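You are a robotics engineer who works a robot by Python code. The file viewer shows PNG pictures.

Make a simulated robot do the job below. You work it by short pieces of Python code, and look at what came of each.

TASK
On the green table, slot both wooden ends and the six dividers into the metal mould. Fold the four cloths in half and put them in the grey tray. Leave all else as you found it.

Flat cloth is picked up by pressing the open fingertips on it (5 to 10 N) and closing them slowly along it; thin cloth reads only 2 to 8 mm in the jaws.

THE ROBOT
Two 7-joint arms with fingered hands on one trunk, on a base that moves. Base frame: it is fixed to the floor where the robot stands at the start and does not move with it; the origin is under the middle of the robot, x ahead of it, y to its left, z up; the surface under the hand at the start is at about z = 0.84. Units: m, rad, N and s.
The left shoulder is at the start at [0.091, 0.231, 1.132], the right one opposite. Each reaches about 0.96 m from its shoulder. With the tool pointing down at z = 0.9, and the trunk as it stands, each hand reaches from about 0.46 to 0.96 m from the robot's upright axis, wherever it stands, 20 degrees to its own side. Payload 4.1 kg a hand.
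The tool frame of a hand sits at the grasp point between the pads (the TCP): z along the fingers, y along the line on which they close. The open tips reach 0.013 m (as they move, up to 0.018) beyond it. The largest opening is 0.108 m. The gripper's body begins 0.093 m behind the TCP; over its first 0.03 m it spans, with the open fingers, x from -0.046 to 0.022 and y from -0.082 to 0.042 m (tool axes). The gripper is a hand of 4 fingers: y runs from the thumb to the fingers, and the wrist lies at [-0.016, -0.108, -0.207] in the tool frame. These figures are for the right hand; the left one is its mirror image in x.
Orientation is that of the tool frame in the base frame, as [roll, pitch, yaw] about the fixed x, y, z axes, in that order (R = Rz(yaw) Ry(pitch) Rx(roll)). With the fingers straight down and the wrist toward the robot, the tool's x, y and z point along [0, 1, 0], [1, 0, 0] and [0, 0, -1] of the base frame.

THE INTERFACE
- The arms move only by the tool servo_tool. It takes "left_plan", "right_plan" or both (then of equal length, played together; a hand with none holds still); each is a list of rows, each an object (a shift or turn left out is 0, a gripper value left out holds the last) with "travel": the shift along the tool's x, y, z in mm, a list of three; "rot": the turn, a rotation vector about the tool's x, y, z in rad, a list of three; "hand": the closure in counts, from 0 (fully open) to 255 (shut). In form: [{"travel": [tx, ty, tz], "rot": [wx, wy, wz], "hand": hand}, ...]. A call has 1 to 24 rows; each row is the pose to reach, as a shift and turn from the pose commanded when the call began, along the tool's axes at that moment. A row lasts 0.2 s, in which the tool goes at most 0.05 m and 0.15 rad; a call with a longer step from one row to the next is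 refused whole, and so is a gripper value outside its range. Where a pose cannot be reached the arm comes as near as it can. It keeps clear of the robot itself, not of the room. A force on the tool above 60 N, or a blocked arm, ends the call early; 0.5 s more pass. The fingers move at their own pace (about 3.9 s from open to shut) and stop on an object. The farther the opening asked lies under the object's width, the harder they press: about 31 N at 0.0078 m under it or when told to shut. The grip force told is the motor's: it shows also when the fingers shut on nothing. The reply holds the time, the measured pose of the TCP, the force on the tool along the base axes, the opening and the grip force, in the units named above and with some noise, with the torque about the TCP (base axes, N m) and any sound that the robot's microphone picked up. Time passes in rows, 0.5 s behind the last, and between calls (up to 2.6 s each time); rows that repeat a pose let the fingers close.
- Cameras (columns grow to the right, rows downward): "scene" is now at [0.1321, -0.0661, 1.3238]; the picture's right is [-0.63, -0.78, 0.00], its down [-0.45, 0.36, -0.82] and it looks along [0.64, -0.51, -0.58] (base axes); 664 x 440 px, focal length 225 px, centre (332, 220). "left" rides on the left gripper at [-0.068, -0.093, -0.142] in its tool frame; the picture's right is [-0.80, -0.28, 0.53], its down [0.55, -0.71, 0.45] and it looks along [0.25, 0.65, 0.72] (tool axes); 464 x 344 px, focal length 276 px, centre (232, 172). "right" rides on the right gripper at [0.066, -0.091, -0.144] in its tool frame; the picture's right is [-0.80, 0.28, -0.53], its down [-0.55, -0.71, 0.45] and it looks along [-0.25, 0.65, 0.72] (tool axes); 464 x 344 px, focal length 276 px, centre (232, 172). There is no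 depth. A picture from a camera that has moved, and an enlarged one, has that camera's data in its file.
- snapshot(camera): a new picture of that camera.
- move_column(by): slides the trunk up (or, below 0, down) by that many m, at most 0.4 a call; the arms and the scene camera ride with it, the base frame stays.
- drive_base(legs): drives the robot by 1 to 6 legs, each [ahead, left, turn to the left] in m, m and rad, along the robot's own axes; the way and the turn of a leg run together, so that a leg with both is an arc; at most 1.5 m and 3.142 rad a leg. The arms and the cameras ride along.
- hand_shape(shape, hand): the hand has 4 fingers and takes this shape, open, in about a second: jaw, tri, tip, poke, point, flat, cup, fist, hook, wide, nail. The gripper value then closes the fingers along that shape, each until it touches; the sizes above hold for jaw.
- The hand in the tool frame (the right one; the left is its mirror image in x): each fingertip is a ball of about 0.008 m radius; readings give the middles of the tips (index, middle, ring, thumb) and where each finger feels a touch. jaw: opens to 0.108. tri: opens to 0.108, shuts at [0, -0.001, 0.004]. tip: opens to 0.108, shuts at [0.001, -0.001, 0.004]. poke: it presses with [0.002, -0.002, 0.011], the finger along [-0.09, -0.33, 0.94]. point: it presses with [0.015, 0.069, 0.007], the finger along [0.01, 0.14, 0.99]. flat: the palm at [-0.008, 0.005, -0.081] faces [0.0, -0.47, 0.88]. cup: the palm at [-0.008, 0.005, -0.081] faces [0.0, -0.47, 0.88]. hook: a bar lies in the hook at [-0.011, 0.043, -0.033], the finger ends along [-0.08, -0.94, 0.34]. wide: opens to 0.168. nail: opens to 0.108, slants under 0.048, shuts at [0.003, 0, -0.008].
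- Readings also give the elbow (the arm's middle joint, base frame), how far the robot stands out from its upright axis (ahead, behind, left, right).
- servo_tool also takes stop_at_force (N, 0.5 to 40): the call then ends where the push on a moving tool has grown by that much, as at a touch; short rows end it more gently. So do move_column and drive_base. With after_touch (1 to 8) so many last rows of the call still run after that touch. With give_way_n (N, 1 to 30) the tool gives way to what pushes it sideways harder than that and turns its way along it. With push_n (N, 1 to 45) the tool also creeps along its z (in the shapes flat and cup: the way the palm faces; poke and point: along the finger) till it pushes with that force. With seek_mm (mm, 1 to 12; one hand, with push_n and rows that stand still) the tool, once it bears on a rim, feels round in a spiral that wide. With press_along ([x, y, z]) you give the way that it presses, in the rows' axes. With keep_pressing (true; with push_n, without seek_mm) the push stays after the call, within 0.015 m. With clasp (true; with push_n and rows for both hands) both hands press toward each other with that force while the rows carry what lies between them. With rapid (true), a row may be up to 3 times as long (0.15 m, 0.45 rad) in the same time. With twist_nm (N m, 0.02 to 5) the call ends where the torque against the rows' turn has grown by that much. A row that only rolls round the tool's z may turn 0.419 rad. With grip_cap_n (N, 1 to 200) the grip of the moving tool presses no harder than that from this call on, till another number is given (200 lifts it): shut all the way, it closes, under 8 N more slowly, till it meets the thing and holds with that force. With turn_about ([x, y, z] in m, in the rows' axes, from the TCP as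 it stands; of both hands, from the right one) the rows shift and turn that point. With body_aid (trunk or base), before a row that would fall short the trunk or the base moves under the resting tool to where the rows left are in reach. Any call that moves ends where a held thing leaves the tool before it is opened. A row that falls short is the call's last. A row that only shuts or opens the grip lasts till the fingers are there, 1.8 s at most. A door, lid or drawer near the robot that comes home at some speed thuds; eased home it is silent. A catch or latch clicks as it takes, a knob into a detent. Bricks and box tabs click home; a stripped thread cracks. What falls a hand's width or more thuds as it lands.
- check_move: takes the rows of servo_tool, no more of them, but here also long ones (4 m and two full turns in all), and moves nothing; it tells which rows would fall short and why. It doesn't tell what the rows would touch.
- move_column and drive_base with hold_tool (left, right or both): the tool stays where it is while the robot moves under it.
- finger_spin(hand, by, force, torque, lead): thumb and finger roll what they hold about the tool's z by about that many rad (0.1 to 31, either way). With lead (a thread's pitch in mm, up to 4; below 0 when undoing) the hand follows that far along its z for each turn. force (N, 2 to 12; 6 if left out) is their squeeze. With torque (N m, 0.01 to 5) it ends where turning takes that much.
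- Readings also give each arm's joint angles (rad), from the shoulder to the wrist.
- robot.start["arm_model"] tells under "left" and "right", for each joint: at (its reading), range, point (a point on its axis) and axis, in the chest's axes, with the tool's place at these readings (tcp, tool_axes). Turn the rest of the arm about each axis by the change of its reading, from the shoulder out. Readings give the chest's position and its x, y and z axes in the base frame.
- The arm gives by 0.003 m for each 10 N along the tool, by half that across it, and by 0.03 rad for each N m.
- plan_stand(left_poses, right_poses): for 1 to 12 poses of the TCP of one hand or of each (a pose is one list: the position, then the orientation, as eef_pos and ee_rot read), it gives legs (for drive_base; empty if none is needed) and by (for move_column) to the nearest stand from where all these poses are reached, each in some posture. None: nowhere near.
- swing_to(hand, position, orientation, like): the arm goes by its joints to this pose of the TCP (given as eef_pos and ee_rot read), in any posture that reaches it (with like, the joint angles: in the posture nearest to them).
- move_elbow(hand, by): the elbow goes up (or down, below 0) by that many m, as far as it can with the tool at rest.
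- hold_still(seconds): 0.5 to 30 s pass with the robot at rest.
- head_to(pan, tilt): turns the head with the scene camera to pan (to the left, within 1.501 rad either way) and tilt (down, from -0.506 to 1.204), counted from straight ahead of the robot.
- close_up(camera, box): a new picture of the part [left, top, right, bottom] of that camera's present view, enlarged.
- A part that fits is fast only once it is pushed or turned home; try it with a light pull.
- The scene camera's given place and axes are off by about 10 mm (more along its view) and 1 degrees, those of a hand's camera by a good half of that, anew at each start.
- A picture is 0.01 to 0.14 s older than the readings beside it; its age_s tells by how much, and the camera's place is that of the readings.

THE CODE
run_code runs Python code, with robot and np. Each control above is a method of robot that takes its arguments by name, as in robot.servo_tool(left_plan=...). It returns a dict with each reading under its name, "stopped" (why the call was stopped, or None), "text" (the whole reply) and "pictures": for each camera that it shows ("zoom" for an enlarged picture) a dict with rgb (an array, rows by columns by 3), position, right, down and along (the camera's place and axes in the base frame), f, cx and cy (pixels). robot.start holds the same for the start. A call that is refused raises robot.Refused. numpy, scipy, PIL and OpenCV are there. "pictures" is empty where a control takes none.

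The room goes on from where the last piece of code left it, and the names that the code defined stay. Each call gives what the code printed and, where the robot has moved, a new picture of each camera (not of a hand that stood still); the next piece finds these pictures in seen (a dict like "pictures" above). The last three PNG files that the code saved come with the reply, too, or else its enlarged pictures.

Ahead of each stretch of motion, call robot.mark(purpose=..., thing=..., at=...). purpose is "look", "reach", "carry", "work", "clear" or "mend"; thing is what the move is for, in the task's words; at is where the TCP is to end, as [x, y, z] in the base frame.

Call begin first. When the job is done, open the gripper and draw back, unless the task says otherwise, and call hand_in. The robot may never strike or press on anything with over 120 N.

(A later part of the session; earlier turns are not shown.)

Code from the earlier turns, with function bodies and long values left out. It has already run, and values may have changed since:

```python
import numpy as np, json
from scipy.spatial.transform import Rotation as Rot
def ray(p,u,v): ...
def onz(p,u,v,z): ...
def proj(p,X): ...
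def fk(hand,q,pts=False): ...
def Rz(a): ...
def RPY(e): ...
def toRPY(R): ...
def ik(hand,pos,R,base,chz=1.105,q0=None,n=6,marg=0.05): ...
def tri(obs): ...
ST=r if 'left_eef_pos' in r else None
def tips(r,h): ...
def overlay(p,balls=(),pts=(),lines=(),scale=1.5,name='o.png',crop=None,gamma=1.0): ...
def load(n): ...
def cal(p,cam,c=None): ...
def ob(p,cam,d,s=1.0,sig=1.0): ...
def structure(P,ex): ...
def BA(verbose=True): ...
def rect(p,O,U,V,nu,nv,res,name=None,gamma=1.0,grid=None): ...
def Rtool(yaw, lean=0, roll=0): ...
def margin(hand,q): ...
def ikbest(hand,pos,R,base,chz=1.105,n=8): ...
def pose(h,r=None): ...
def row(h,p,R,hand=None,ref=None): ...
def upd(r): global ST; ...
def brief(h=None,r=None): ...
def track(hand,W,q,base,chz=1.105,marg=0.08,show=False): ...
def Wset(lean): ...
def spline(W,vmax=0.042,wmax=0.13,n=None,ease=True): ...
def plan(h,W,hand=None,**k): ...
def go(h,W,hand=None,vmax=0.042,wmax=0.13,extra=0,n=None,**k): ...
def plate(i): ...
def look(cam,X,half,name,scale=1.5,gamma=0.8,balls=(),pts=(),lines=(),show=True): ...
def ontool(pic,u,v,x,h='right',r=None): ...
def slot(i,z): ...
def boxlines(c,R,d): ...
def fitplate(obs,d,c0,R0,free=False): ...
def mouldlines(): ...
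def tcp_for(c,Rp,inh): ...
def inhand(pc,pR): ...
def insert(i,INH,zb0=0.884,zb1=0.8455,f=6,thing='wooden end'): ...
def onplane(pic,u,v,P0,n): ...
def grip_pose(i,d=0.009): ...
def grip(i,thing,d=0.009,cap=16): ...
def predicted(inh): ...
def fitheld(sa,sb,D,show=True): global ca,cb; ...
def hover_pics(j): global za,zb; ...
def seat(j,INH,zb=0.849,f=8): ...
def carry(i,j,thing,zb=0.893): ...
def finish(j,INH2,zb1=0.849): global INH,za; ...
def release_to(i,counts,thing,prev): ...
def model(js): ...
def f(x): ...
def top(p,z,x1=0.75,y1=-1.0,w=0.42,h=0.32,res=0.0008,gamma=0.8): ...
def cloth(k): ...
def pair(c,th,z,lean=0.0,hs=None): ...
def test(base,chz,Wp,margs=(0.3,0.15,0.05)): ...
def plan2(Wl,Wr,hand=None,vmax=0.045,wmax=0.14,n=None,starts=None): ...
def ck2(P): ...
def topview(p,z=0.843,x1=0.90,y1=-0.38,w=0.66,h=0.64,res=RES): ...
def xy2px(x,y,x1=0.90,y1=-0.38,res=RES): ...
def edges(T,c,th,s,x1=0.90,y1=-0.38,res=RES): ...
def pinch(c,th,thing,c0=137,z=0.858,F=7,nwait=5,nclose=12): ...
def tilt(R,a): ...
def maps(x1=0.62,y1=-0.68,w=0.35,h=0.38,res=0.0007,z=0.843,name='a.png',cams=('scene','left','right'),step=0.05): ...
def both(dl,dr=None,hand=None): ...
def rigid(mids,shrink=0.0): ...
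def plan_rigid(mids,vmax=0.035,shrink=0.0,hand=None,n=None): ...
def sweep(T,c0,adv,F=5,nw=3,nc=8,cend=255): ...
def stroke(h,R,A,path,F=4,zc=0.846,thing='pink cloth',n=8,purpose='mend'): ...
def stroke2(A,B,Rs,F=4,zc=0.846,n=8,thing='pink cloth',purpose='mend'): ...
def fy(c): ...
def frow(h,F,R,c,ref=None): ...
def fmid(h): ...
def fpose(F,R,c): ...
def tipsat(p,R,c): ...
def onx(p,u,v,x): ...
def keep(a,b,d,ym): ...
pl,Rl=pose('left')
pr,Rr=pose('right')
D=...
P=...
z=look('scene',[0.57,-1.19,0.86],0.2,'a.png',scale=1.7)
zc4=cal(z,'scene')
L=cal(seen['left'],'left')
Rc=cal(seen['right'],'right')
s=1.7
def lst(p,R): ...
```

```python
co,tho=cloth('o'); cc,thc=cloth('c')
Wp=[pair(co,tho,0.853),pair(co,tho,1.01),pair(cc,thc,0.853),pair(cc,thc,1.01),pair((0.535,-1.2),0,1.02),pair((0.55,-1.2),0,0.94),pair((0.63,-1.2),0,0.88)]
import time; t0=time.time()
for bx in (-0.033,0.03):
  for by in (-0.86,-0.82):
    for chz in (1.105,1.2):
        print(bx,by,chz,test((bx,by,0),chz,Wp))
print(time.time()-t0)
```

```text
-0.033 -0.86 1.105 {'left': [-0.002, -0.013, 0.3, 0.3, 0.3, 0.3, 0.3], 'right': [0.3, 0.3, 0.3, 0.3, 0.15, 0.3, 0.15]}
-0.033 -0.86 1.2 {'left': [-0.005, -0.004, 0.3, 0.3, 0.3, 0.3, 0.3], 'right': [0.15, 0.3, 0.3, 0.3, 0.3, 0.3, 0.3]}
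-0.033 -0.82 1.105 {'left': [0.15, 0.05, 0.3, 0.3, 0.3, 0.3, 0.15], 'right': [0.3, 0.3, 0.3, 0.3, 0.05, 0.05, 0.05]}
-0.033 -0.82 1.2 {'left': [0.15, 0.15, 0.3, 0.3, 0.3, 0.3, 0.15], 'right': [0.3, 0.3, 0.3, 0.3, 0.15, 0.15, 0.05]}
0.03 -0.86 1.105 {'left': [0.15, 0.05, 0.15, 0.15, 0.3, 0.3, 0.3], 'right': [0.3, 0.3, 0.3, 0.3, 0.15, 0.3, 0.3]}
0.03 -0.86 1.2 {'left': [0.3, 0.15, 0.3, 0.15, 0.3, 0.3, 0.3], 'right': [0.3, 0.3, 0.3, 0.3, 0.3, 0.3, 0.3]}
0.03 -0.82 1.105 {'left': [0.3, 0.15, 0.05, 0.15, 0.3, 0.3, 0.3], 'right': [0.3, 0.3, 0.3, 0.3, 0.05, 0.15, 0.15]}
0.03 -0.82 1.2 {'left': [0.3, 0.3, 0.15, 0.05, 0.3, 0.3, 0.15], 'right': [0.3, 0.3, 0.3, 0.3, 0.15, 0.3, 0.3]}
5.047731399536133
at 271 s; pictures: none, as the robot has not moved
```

```python
for st in [(0.0,-0.835,1.18),(0.015,-0.84,1.19),(0.015,-0.83,1.22)]:
    print(st,test((st[0],st[1],0),st[2],Wp))
RL=tilt(Rtool(1.532),0.12); RR=tilt(Rtool(1.571),0.12); c=110
WL=[(fpose(F,RL,c),RL) for F in ([0.634,-1.112,0.905],[0.637,-1.113,0.884],[0.647,-1.113,0.870],[0.655,-1.113,0.8615])]
WR=[(fpose(F,RR,c),RR) for F in ([0.584,-1.290,0.900],[0.590,-1.290,0.872],[0.612,-1.290,0.865],[0.632,-1.290,0.8595])]
SL=spline([pose('left'),WL[0]],n=4)+spline([WL[0]]+WL[1:],n=6)
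SR=spline([pose('right'),WR[0]],n=4)+spline([WR[0]]+WR[1:],n=6)
SL=spline([pose('left')]+WL,n=11); SR=spline([pose('right')]+WR,n=11)
P=dict(left_plan=[row('left',s[0],s[1]) for s in SL],right_plan=[row('right',s[0],s[1]) for s in SR])
if ck2(P):
    robot.mark(purpose='work',thing='blue cloth',at=list(WR[-1][0]))
    r=upd(robot.servo_tool(**P)); brief()
    for h in('left','right'): print(tips(ST,h))
    z=look('scene',[0.57,-1.19,0.86],0.2,'a.png',scale=1.7)
```

```text
(0.0, -0.835, 1.18) {'left': [0.15, 0.15, 0.3, 0.15, 0.3, 0.3, 0.3], 'right': [0.3, 0.3, 0.3, 0.3, 0.15, 0.3, 0.15]}
(0.015, -0.84, 1.19) {'left': [0.3, 0.15, 0.15, 0.15, 0.3, 0.3, 0.3], 'right': [0.3, 0.3, 0.3, 0.3, 0.15, 0.3, 0.3]}
(0.015, -0.83, 1.22) {'left': [0.3, 0.15, 0.3, 0.15, 0.3, 0.3, 0.15], 'right': [0.3, 0.3, 0.3, 0.3, 0.15, 0.3, 0.3]}
11 ['every row is in reach']
left t 273.9 pos [0.6168, -1.1113, 0.8702] rot [-3.019, 0.0, 1.532] F [0.5, -0.3, 0.9] w 0.0586 grip 0.0 q [1.709, 0.201, -1.461, 1.07, -1.888, 1.25, -1.874]
right t 273.9 pos [0.5941, -1.2899, 0.8676] rot [-3.019, -0.005, 1.57] F [-3.2, -0.4, 2.3] w 0.0589 grip 0.2 q [1.648, 1.405, -1.874, 1.686, -1.648, 0.733, -2.442]
   left_touch : [None, [0.0099, 0.0601, -0.0073], None, None]
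   left joints allow a turn about the tool's z of : [0.873, -0.698]
   right joints allow a turn about the tool's z of : [0.698, -0.175]
[[ 0.6533 -1.1219  0.8616]
 [ 0.6549 -1.1037  0.862 ]
 [ 0.6173 -1.0845  0.93  ]
 [ 0.5776 -1.1062  0.8722]]
[[ 0.6313 -1.2803  0.8597]
 [ 0.631  -1.2995  0.8595]
 [ 0.5939 -1.317   0.9283]
 [ 0.556  -1.2936  0.8688]]
at 274 s; pictures: scene, right, left, a.png
```

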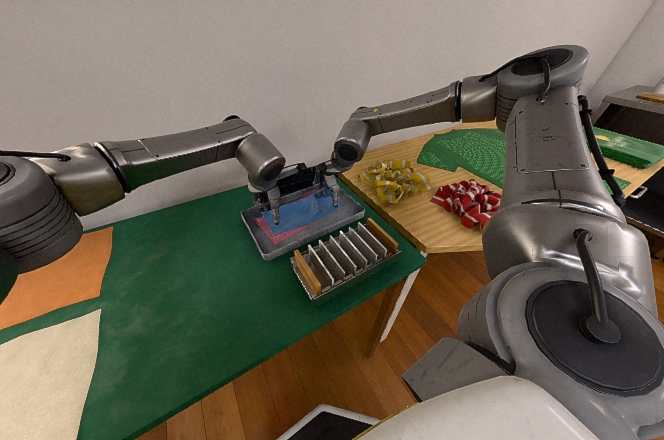

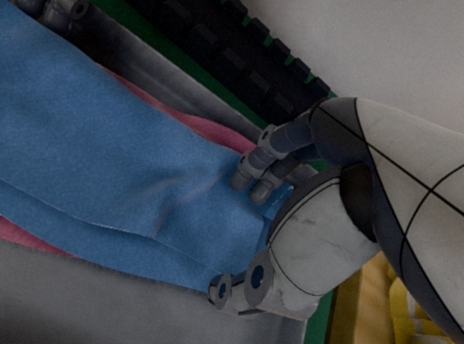

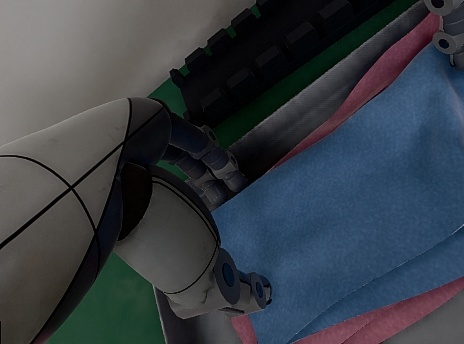

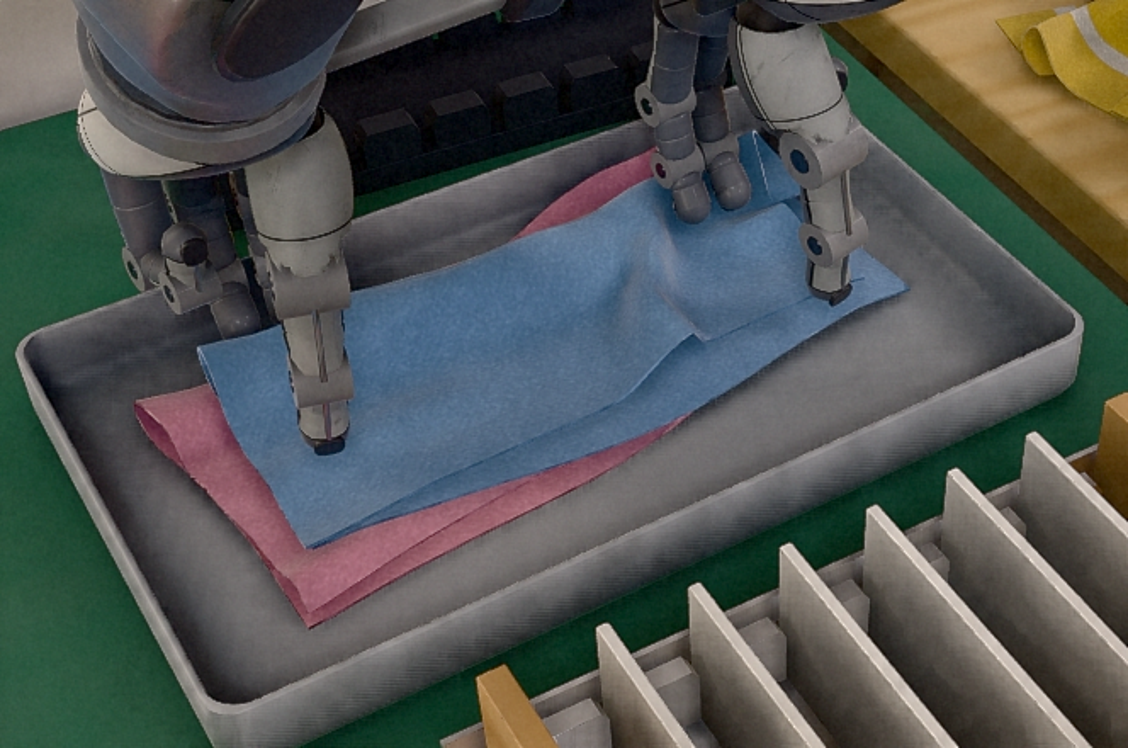

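```python
maps(0.70,-1.01,.37,.24,.0007,z=.848,name='a.png',step=0.02,cams=('scene','right'))
b=look('right',[0.61,-1.28,0.86],0.09,'b.png',scale=2)
c=look('scene',[0.61,-1.29,0.86],0.08,'c.png',scale=1.4)
```

```text
at 274 s; pictures: a.png, b.png, c.png
```

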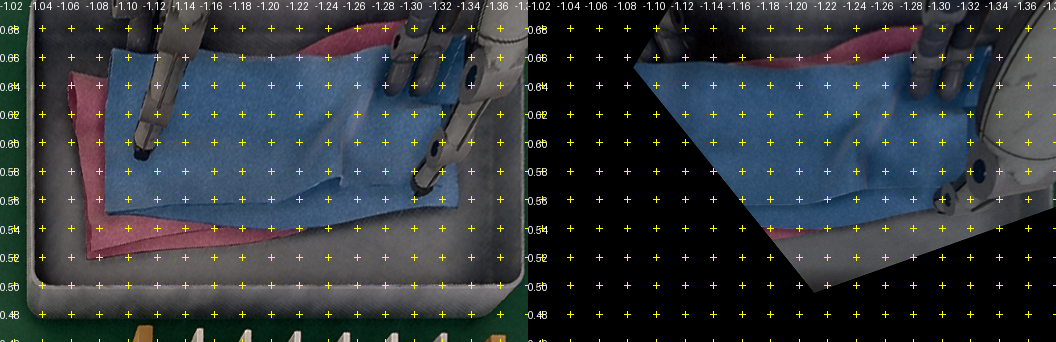

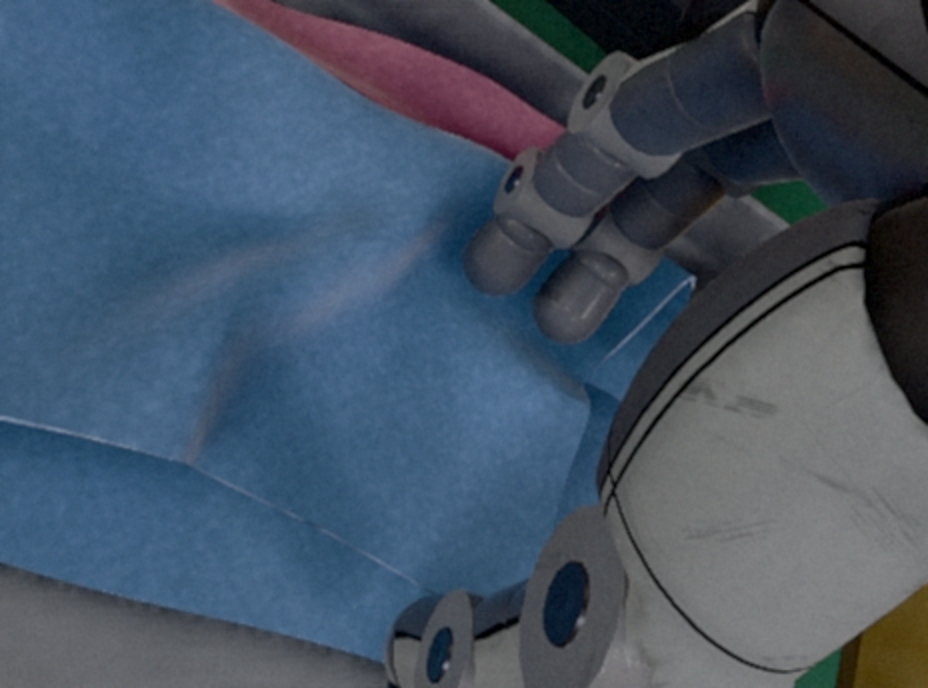

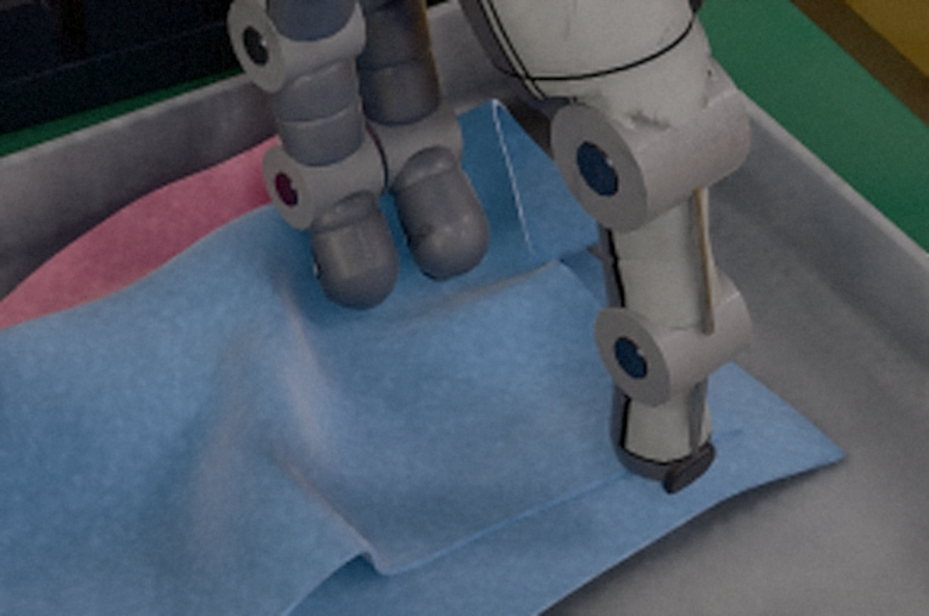

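```python
robot.mark(purpose='clear',thing='blue cloth',at=list(pose('right')[0]+[0,0,0.09]))
r=upd(robot.move_column(by=0.09)); brief(); print(ST['chest position'])
z=look('scene',[0.57,-1.19,0.86],0.2,'a.png',scale=1.7)
maps(0.70,-1.01,.37,.24,.0008,z=.848,name='b.png')
```

```text
left t 275.5 pos [0.6181, -1.1117, 0.9589] rot [-3.019, 0.0, 1.532] F [1.3, 0.2, 0.7] w 0.0589 grip 0.0 q [1.705, 0.199, -1.456, 1.068, -1.894, 1.251, -1.876]
right t 275.5 pos [0.5951, -1.2906, 0.9567] rot [-3.021, -0.005, 1.57] F [-1.0, -0.1, -0.1] w 0.0589 grip 0.1 q [1.669, 1.401, -1.904, 1.686, -1.642, 0.721, -2.44]
[-0.0262, -0.9288, 1.1925]
at 276 s; pictures: scene, right, left, a.png, b.png
```

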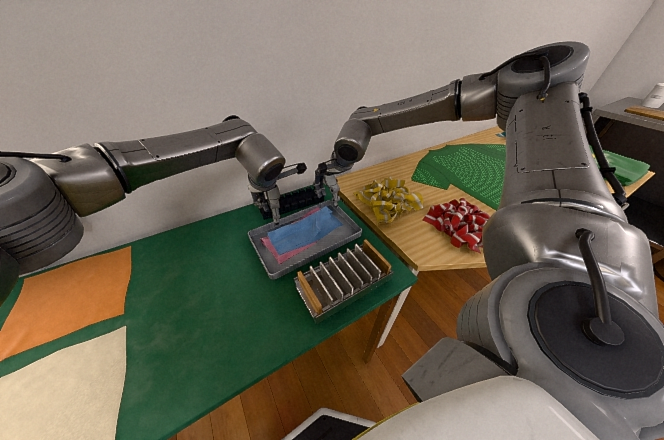

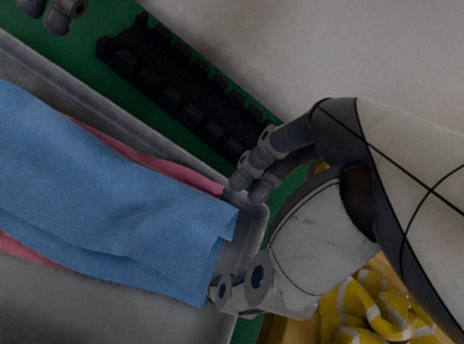

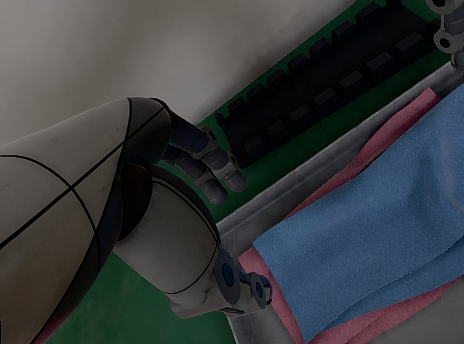

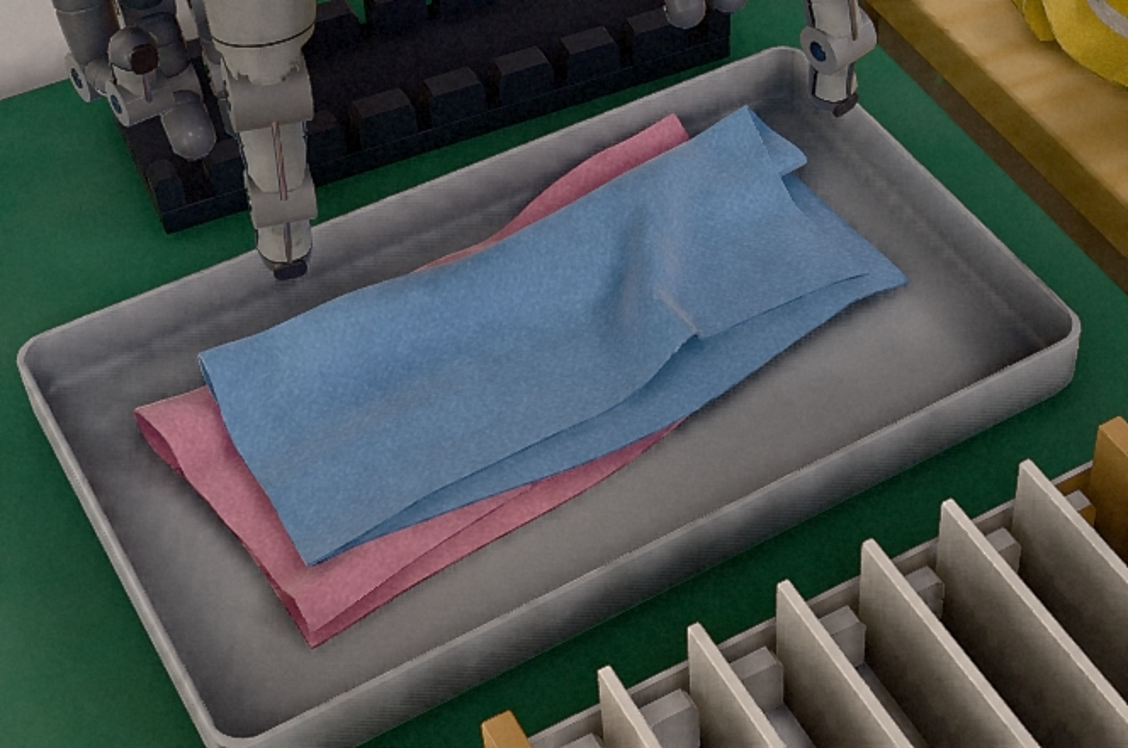

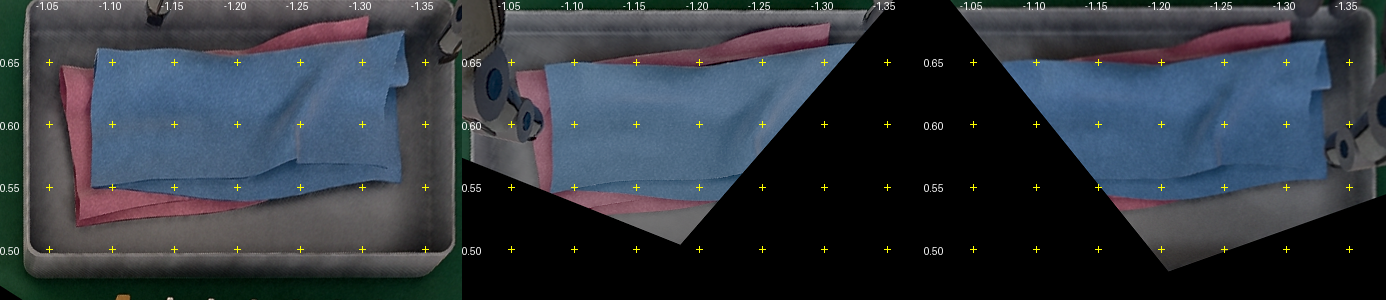

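```python
robot.mark(purpose='reach',thing='orange cloth',at=[0.72,-0.66,0.853])
r=upd(robot.drive_base(legs=[[0.045,0.09,0.006]])); brief(); print(ST['robot x, y, heading'],ST['chest position'])
r=upd(robot.head_to(pan=0.12,tilt=0.82))
maps(0.89,-0.39,.36,.62,.0009,cams=('scene',),name='a.png')
```

```text
left t 277.3 pos [0.6636, -1.0187, 0.96] rot [-3.02, 0.002, 1.538] F [1.3, -0.5, -0.6] w 0.0589 grip 0.2 q [1.707, 0.199, -1.456, 1.07, -1.894, 1.253, -1.874]
right t 277.3 pos [0.6418, -1.1978, 0.9579] rot [-3.023, -0.005, 1.575] F [-0.5, 0.0, 0.8] w 0.0589 grip 0.1 q [1.669, 1.403, -1.904, 1.688, -1.642, 0.721, -2.44]
[0.0161, -0.8353, 0.002] [0.0185, -0.8392, 1.1925]
at 279 s; pictures: scene, right, left, a.png
```

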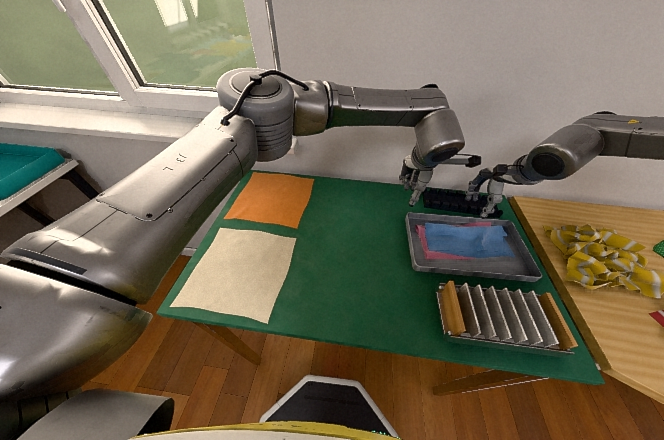

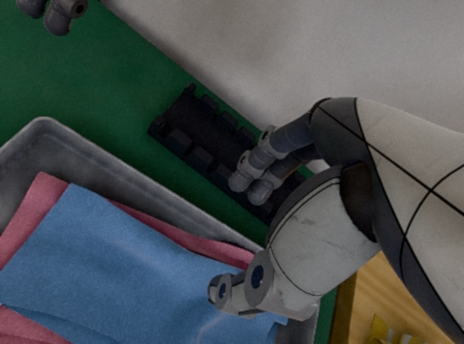

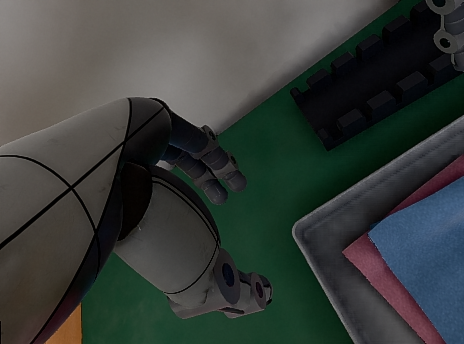

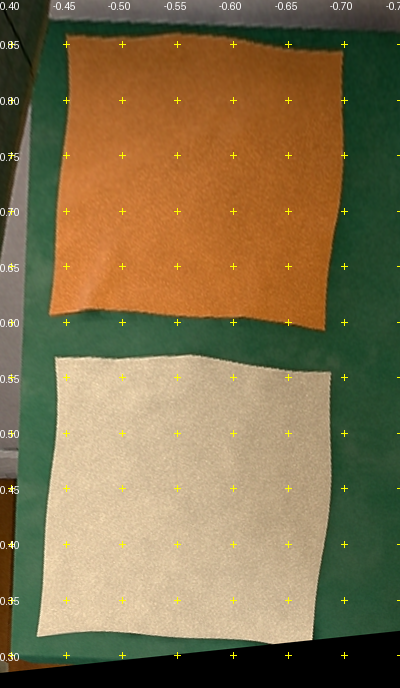

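```python
cO=np.array([0.7268,-0.571]); thO=-0.06
g0=pair(cO,thO,0.856); g1=pair(cO+[-0.002,-0.012],thO,0.90); g2=pair(cO+[-0.02,-0.14],thO*0.7,0.955)
GT={h:(g0[h][0],tilt(g0[h][1],-0.016)) for h in g0}
W={h:[(g2[h][0],tilt(g2[h][1],0.02)),(g1[h][0],GT[h][1]),GT[h]] for h in g0}
P=plan2(W['left'],W['right'],hand=lambda k:max(0,110-14*(k+1)),vmax=0.042)
if ck2(P):
    robot.mark(purpose='reach',thing='orange cloth',at=list(GT['right'][0]))
    r=upd(robot.servo_tool(**P)); brief()
    for h in('left','right'): print(tips(ST,h),ST[h+'_elbow'])
    maps(0.89,-0.40,.34,.33,.0008,step=0.02)
```

```text
16 ['every row is in reach']
left t 283.1 pos [0.7323, -0.4773, 0.8564] rot [3.128, 0.002, 1.473] F [0.5, 0.1, 0.7] w 0.1056 grip 0.2 q [1.25, 1.194, -1.553, 1.361, -1.782, 0.557, -2.609]
right t 283.1 pos [0.721, -0.6653, 0.8553] rot [3.128, 0.004, 1.552] F [0.0, 0.2, 1.8] w 0.1058 grip 0.0 q [1.665, 0.07, -1.756, 0.859, -1.918, 0.979, -1.752]
   left joints allow a turn about the tool's z of : [0.0, -2.443]
   right joints allow a turn about the tool's z of : [0.524, -0.698]
[[ 0.788  -0.4923  0.8525]
 [ 0.7942 -0.474   0.8533]
 [ 0.7263 -0.4497  0.9155]
 [ 0.6725 -0.4651  0.8536]] [0.355, -0.311, 1.21]
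[[ 0.781  -0.657   0.8523]
 [ 0.7821 -0.6755  0.8521]
 [ 0.7121 -0.6917  0.9157]
 [ 0.6592 -0.6714  0.8527]] [0.469, -0.948, 1.208]
at 283 s; pictures: scene, right, left, a.png
```

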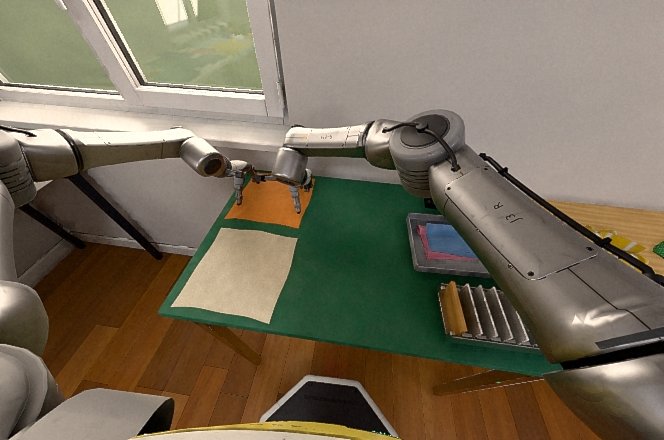

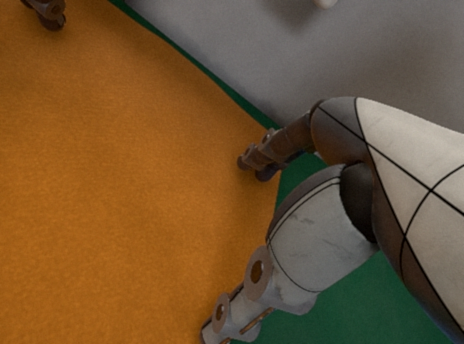

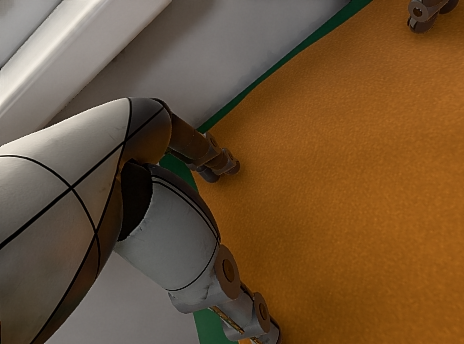

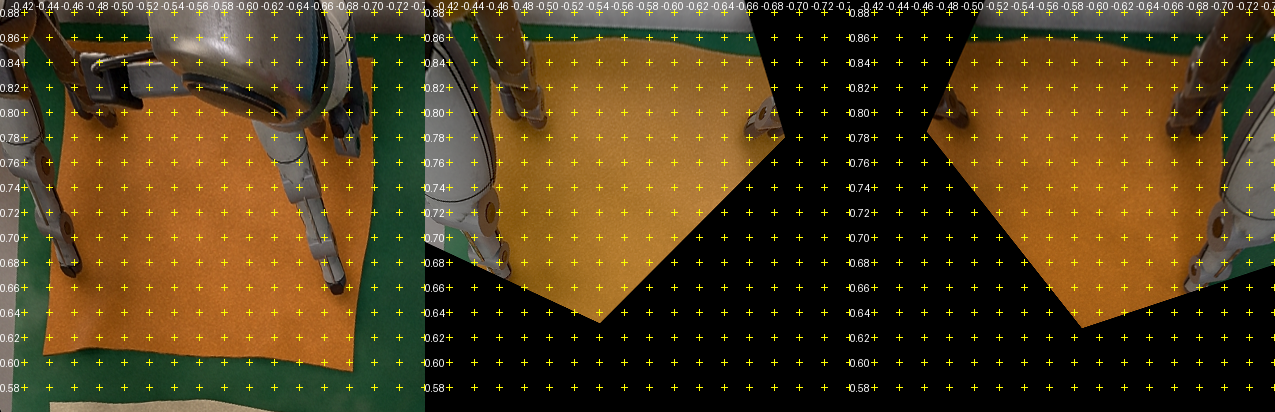

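```python
robot.mark(purpose='work',thing='orange cloth',at=list(GT['right'][0]-[0,0,0.003]))
sweep({h:(GT[h][0]-[0,0,0.003],GT[h][1]) for h in GT},0,0.0,F=6,nw=4,nc=8,cend=95)
maps(0.89,-0.40,.34,.33,.0008,step=0.02)
z=look('scene',[0.72,-0.57,0.85],0.18,'b.png',scale=1.6)
```

```text
left t 288.0 pos [0.7329, -0.478, 0.8527] rot [3.128, 0.002, 1.471] F [1.3, 1.8, 6.4] w 0.0464 grip 0.8 q [1.243, 1.185, -1.552, 1.349, -1.778, 0.552, -2.62]
right t 288.0 pos [0.7215, -0.6646, 0.8528] rot [3.128, 0.002, 1.55] F [2.3, 0.0, 5.3] w 0.0681 grip 0.0 q [1.658, 0.063, -1.754, 0.841, -1.916, 0.974, -1.759]
   left_mean force : [0.01, 1.26, 6.03]
   left_touch : [None, None, None, [-0.0013, -0.0351, 0.0137]]
   right_mean force : [-0.2, -0.07, 5.18]
   left joints allow a turn about the tool's z of : [0.0, -2.443]
   right joints allow a turn about the tool's z of : [0.524, -0.698]
[[ 0.7625 -0.4908  0.8493]
 [ 0.7639 -0.4711  0.8494]
 [ 0.7257 -0.4503  0.9159]
 [ 0.7027 -0.4718  0.8495]]
[[ 0.7627 -0.6562  0.8488]
 [ 0.7629 -0.675   0.8495]
 [ 0.7132 -0.6912  0.9132]
 [ 0.6781 -0.6686  0.8502]]
at 288 s; pictures: scene, right, left, a.png, b.png
```

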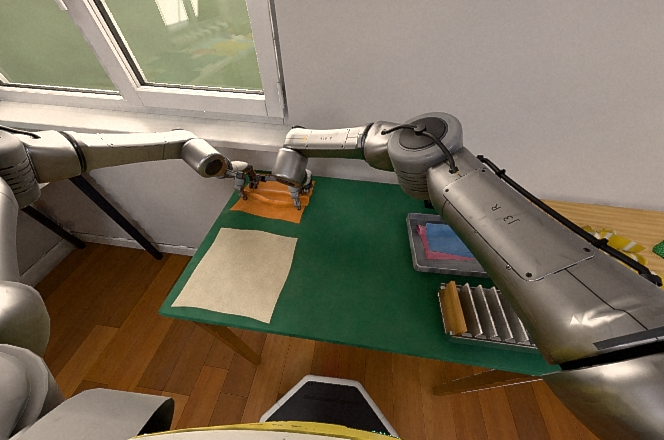

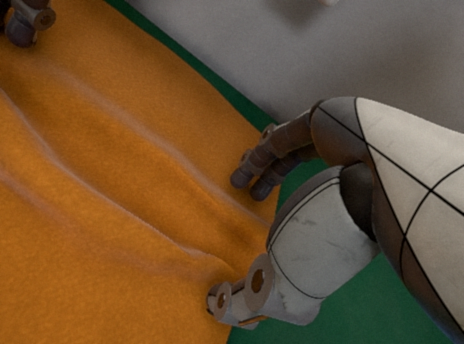

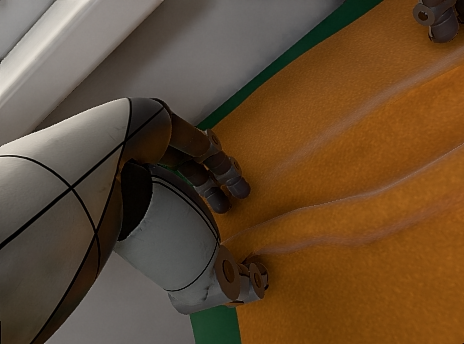

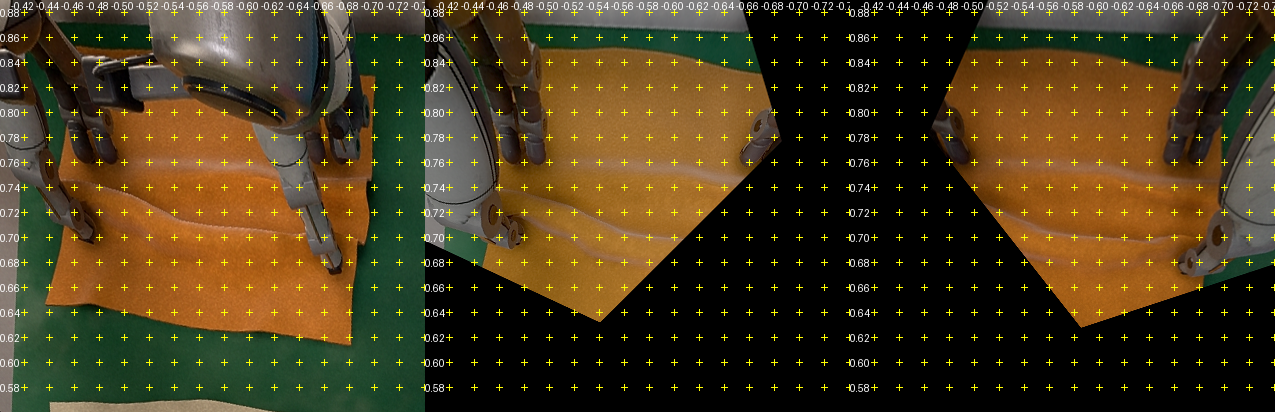

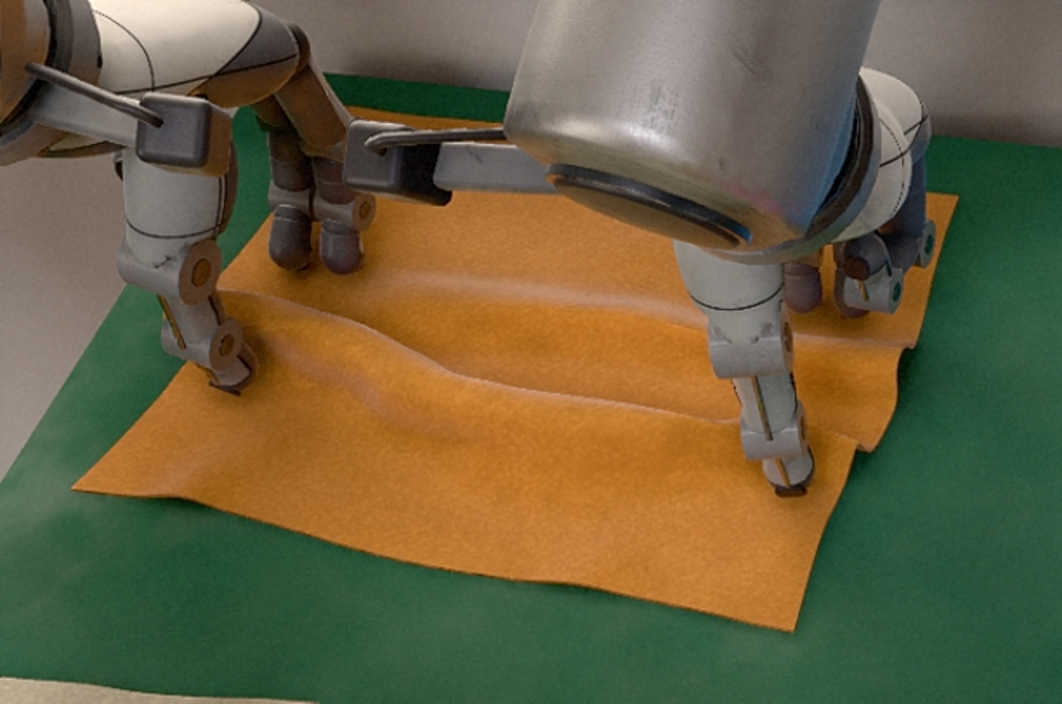

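```python
def prow(h,p,R,adv,c): 
    d=R[:,1]*[1,1,0]; return row(h,np.array(p)+d*adv,R,c)
pl,Rl=pose('left'); pr,Rr=pose('right')
s=np.r_[np.linspace(0,1,8)[1:],1]
P=dict(left_plan=[prow('left',pl,Rl,-0.022*x,140+(40-140)*x) for x in s],right_plan=[prow('right',pr,Rr,-0.008*x,93+(3-93)*x) for x in s])
P['left_plan']=[dict(q,hand=min(q['hand'],126)) for q in P['left_plan']]
print([round(q['hand']) for q in P['left_plan']])
# is the later pose in reach?
g=pair(cO+[0.042,-0.002],thO,0.853); ck2({h+'_plan':[row(h,g[h][0],tilt(g[h][1],-0.016))] for h in g})
g=pair(cO+[0.042,-0.002],thO,1.02); ck2({h+'_plan':[row(h,g[h][0],tilt(g[h][1],-0.016))] for h in g})
```

```text
[126, 111, 97, 83, 69, 54, 40, 40]
1 ['every row is in reach']
1 ['every row is in reach']
at 288 s; pictures: scene
```

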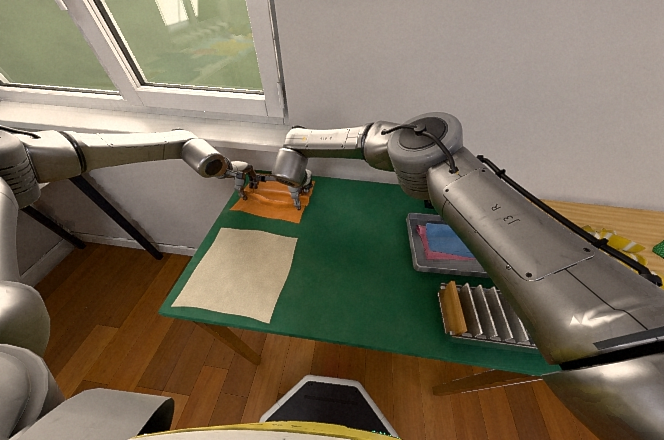

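```python
s=np.r_[np.linspace(0,1,9)[1:],1]
P=dict(left_plan=[prow('left',pl,Rl,-0.022*x,38) for x in s],right_plan=[prow('right',pr,Rr,-0.008*min(1,x*1.2),3) for x in s])
robot.mark(purpose='mend',thing='orange cloth',at=list(pr+[-0.008,0,0]))
r=upd(robot.servo_tool(**P,push_n=5)); brief()
for h in('left','right'): print(tips(ST,h))
maps(0.89,-0.40,.34,.33,.0008,step=0.02)
z=look('scene',[0.72,-0.57,0.85],0.18,'b.png',scale=1.6)
```

```text
left t 290.3 pos [0.7103, -0.4745, 0.8521] rot [3.126, -0.002, 1.47] F [0.7, 2.9, 2.8] w 0.0739 grip 1.3 q [1.237, 1.234, -1.557, 1.44, -1.854, 0.553, -2.538]
right t 290.3 pos [0.7133, -0.6644, 0.8517] rot [3.126, 0.004, 1.55] F [0.0, 0.4, 6.8] w 0.1079 grip 0.0 q [1.667, 0.07, -1.763, 0.881, -1.929, 0.983, -1.721]
   left_touch : [None, None, None, [0.0026, -0.0523, 0.0111]]
   left joints allow a turn about the tool's z of : [0.0, -2.793]
   right joints allow a turn about the tool's z of : [0.524, -0.698]
[[ 0.7535 -0.4885  0.8488]
 [ 0.7579 -0.47    0.8488]
 [ 0.7052 -0.448   0.9208]
 [ 0.6648 -0.4646  0.85  ]]
[[ 0.7726 -0.6555  0.848 ]
 [ 0.7759 -0.6747  0.8479]
 [ 0.7049 -0.6909  0.9121]
 [ 0.6511 -0.6715  0.8491]]
at 290 s; pictures: scene, right, left, a.png, b.png
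```

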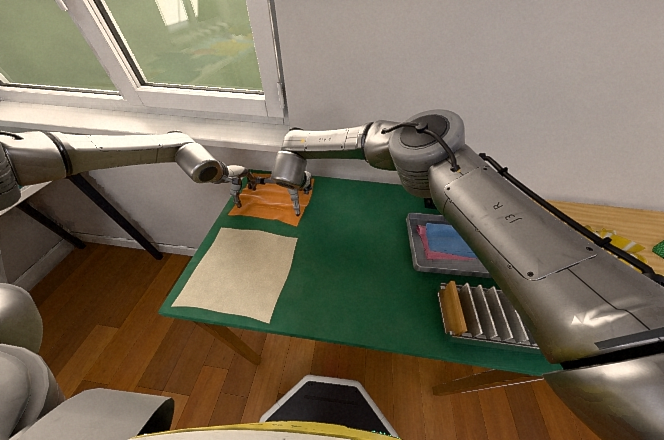

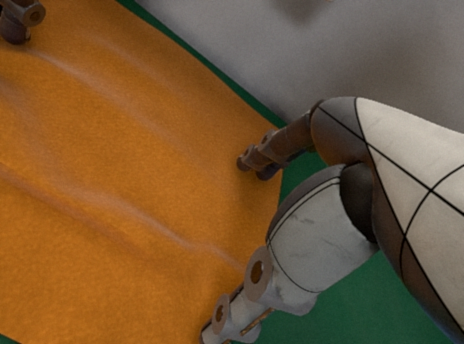

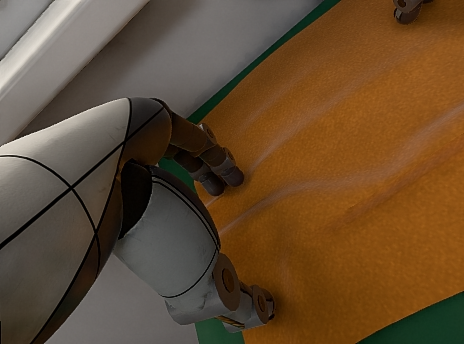

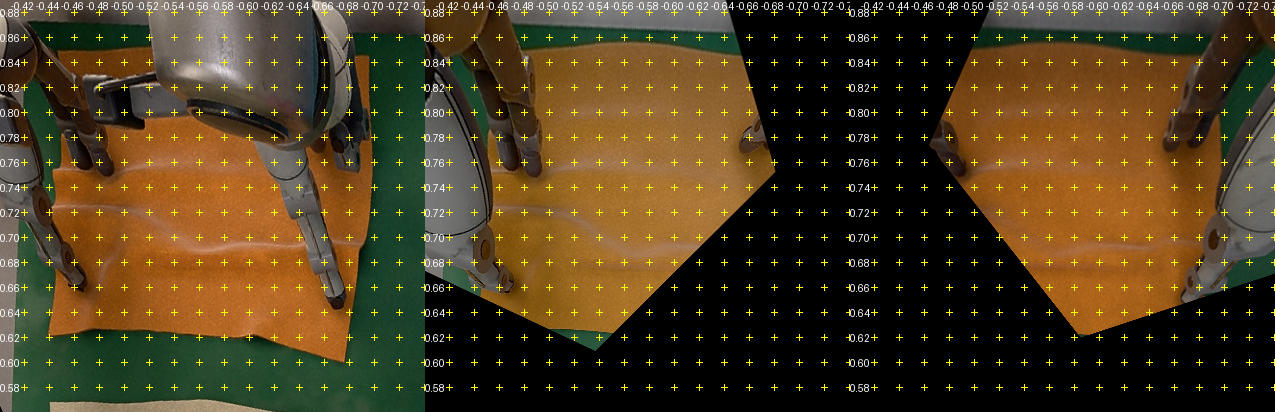

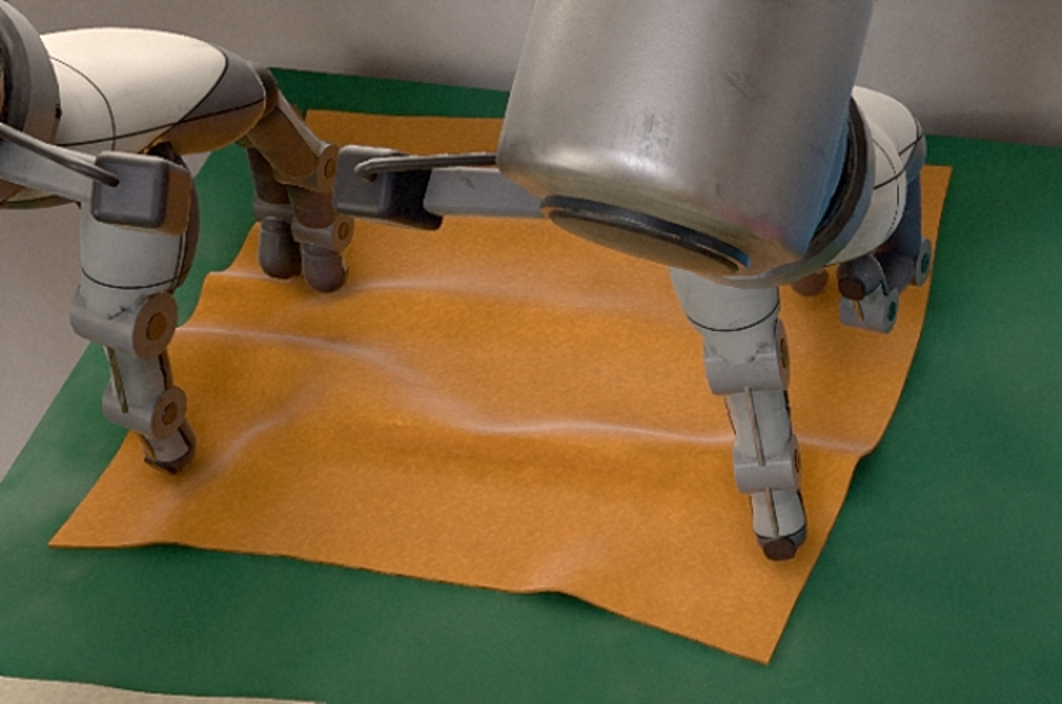

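```python
pl,Rl=pose('left'); pr,Rr=pose('right')
RL=tilt(Rtool(1.49),-0.03); RR=tilt(Rtool(1.53),-0.03); c0=40
def tpose(T,R,c): return np.array(T)-R@[0,-fy(c),0.0025]     # TCP for a thumb place
TL=tpose([0.708,-0.472,0.851],RL,c0); TR=tpose([0.689,-0.664,0.851],RR,c0); print(TL,TR)
WL=[(pl+[0.004,0,0.010],Rl),(TL+[-0.008,0,0.011],RL),(TL,RL)]; WR=[(pr+[0.004,0,0.010],Rr),(TR+[-0.008,0,0.011],RR),(TR,RR)]
P=plan2(WL,WR,n=7)
for k,q in enumerate(P['right_plan']):
    if k>=1: q['hand']=c0
for k,q in enumerate(P['left_plan']): q['hand']=c0 if k>=0 else None
ok=ck2(P) and ck2(dict(left_plan=[prow('left',TL,RL,0.035,c0)],right_plan=[prow('right',TR,RR,0.035,c0)]))
if ok:
    robot.mark(purpose='mend',thing='orange cloth',at=list(TR))
    r=upd(robot.servo_tool(**P)); brief()
    for h in('left','right'): print(tips(ST,h))
    robot.mark(purpose='work',thing='orange cloth',at=list(TR+[0.016,0,0]))
    sweep({'left':(TL,RL),'right':(TR,RR)},c0,0.016,F=5,nw=3,nc=7,cend=116)
    maps(0.89,-0.40,.34,.33,.0008,step=0.02)
    z=look('scene',[0.72,-0.57,0.85],0.18,'b.png',scale=1.6)
```

```text
[ 0.7608 -0.4763  0.8551] [ 0.742  -0.6662  0.8551]
7 ['every row is in reach']
1 ['every row is in reach']
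left t 292.9 pos [0.7609, -0.4764, 0.8531] rot [3.112, 0.0, 1.487] F [0.9, 0.1, 0.8] w 0.0902 grip 0.0 q [1.236, 1.133, -1.529, 1.248, -1.74, 0.55, -2.676]
right t 292.9 pos [0.7423, -0.6659, 0.8535] rot [3.114, -0.002, 1.531] F [-1.3, -0.6, 4.4] w 0.0934 grip 0.1 q [1.642, 0.04, -1.745, 0.749, -1.909, 0.958, -1.808]
   left joints allow a turn about the tool's z of : [0.0, -2.269]
   right joints allow a turn about the tool's z of : [0.349, -0.698]
[[ 0.8131 -0.4907  0.85  ]
 [ 0.8151 -0.4715  0.8503]
 [ 0.7531 -0.4487  0.9129]
 [ 0.7087 -0.4666  0.8492]]
[[ 0.7959 -0.6587  0.851 ]
 [ 0.7947 -0.6777  0.8515]
 [ 0.7328 -0.6933  0.9115]
 [ 0.6895 -0.6689  0.8485]]
stopped in row 12 (right hand): the held thing left the tool; the commanded pose is now the measured one
left t 296.8 pos [0.7761, -0.4778, 0.8535] rot [3.114, 0.0, 1.491] F [0.4, -2.1, 3.5] w 0.0592 grip 0.1 q [1.232, 1.094, -1.513, 1.175, -1.689, 0.557, -2.744]
right t 296.8 pos [0.7587, -0.6667, 0.8533] rot [3.103, -0.003, 1.531] F [0.1, -1.3, 3.9] w 0.022 grip 1.2 q [1.625, 0.014, -1.735, 0.654, -1.899, 0.934, -1.876]
   left_touch : [None, None, None, [-0.0001, -0.0419, 0.0127]]
   left joints allow a turn about the tool's z of : [0.0, -2.094]
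   right joints allow a turn about the tool's z of : [0.349, -0.698]
[[ 0.8128 -0.4896  0.8505]
 [ 0.8138 -0.4717  0.8502]
 [ 0.7694 -0.4511  0.913 ]
 [ 0.7389 -0.4714  0.8489]]
[[ 0.7714 -0.6584  0.8495]
 [ 0.7722 -0.6771  0.8494]
 [ 0.7499 -0.6934  0.9198]
 [ 0.7376 -0.668   0.8499]]
at 297 s; pictures: scene, right, left, a.png, b.png
```

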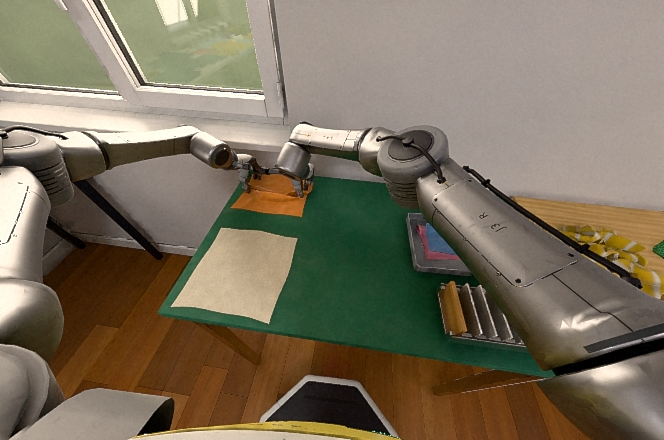

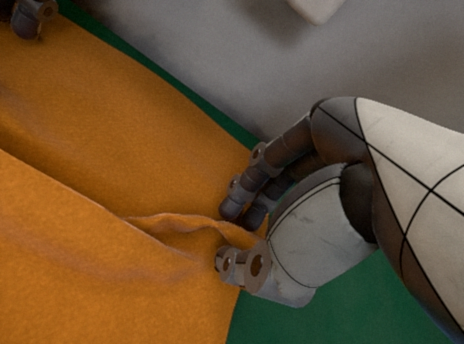

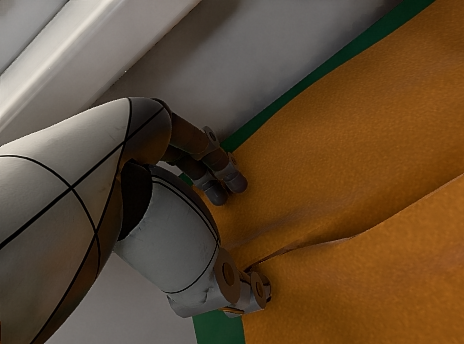

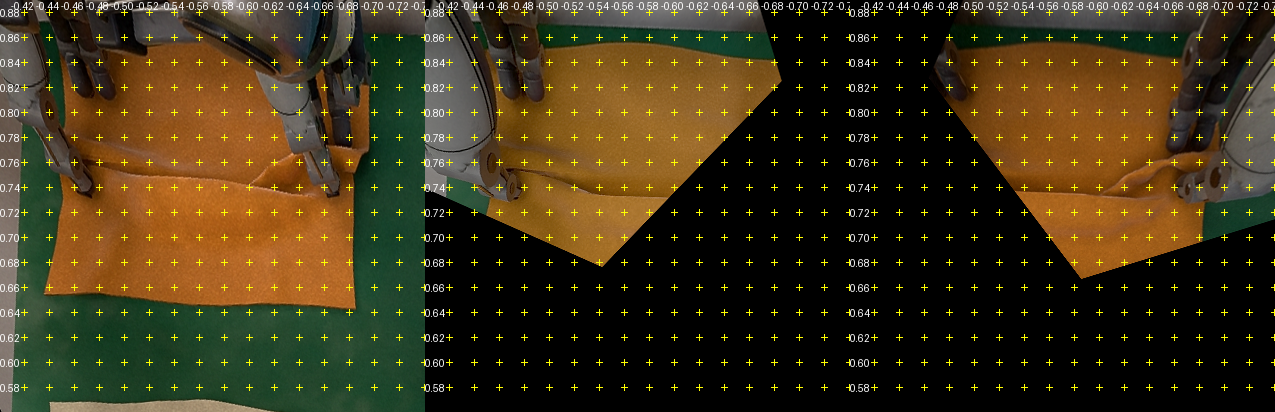

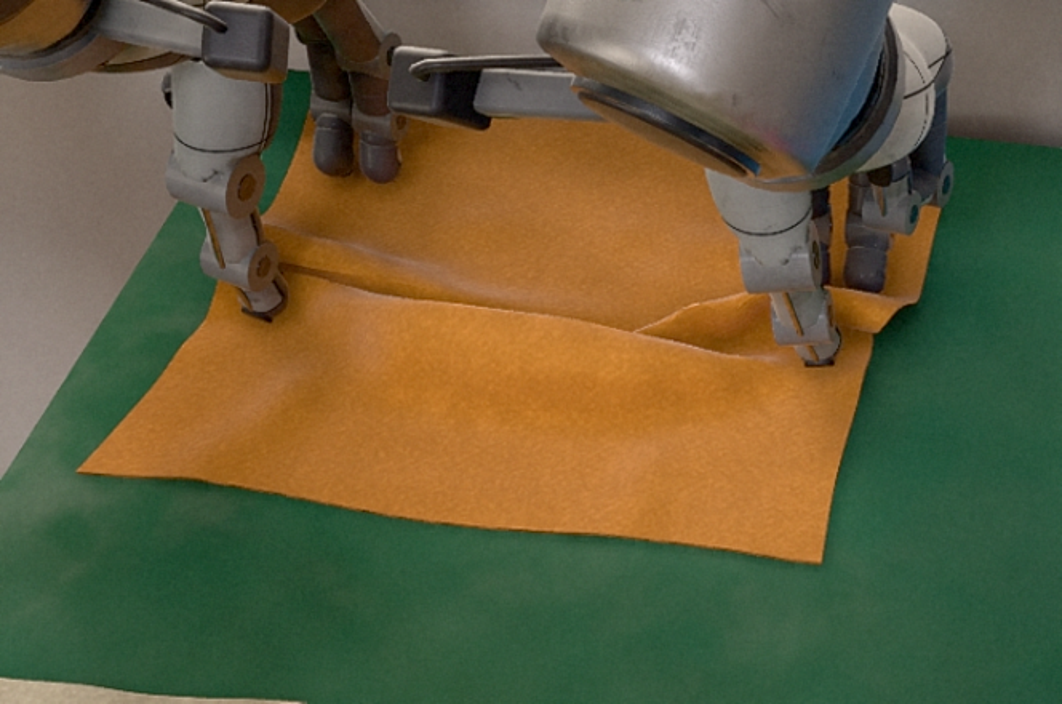

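```python
a=look('left',[0.755,-0.50,0.845],0.075,'a.png',scale=2.2,gamma=0.6)
b=look('right',[0.75,-0.64,0.845],0.075,'b.png',scale=2.2)
c=look('scene',[0.75,-0.48,0.845],0.07,'c.png',scale=1.4)
```

```text
at 297 s; pictures: a.png, b.png, c.png
```

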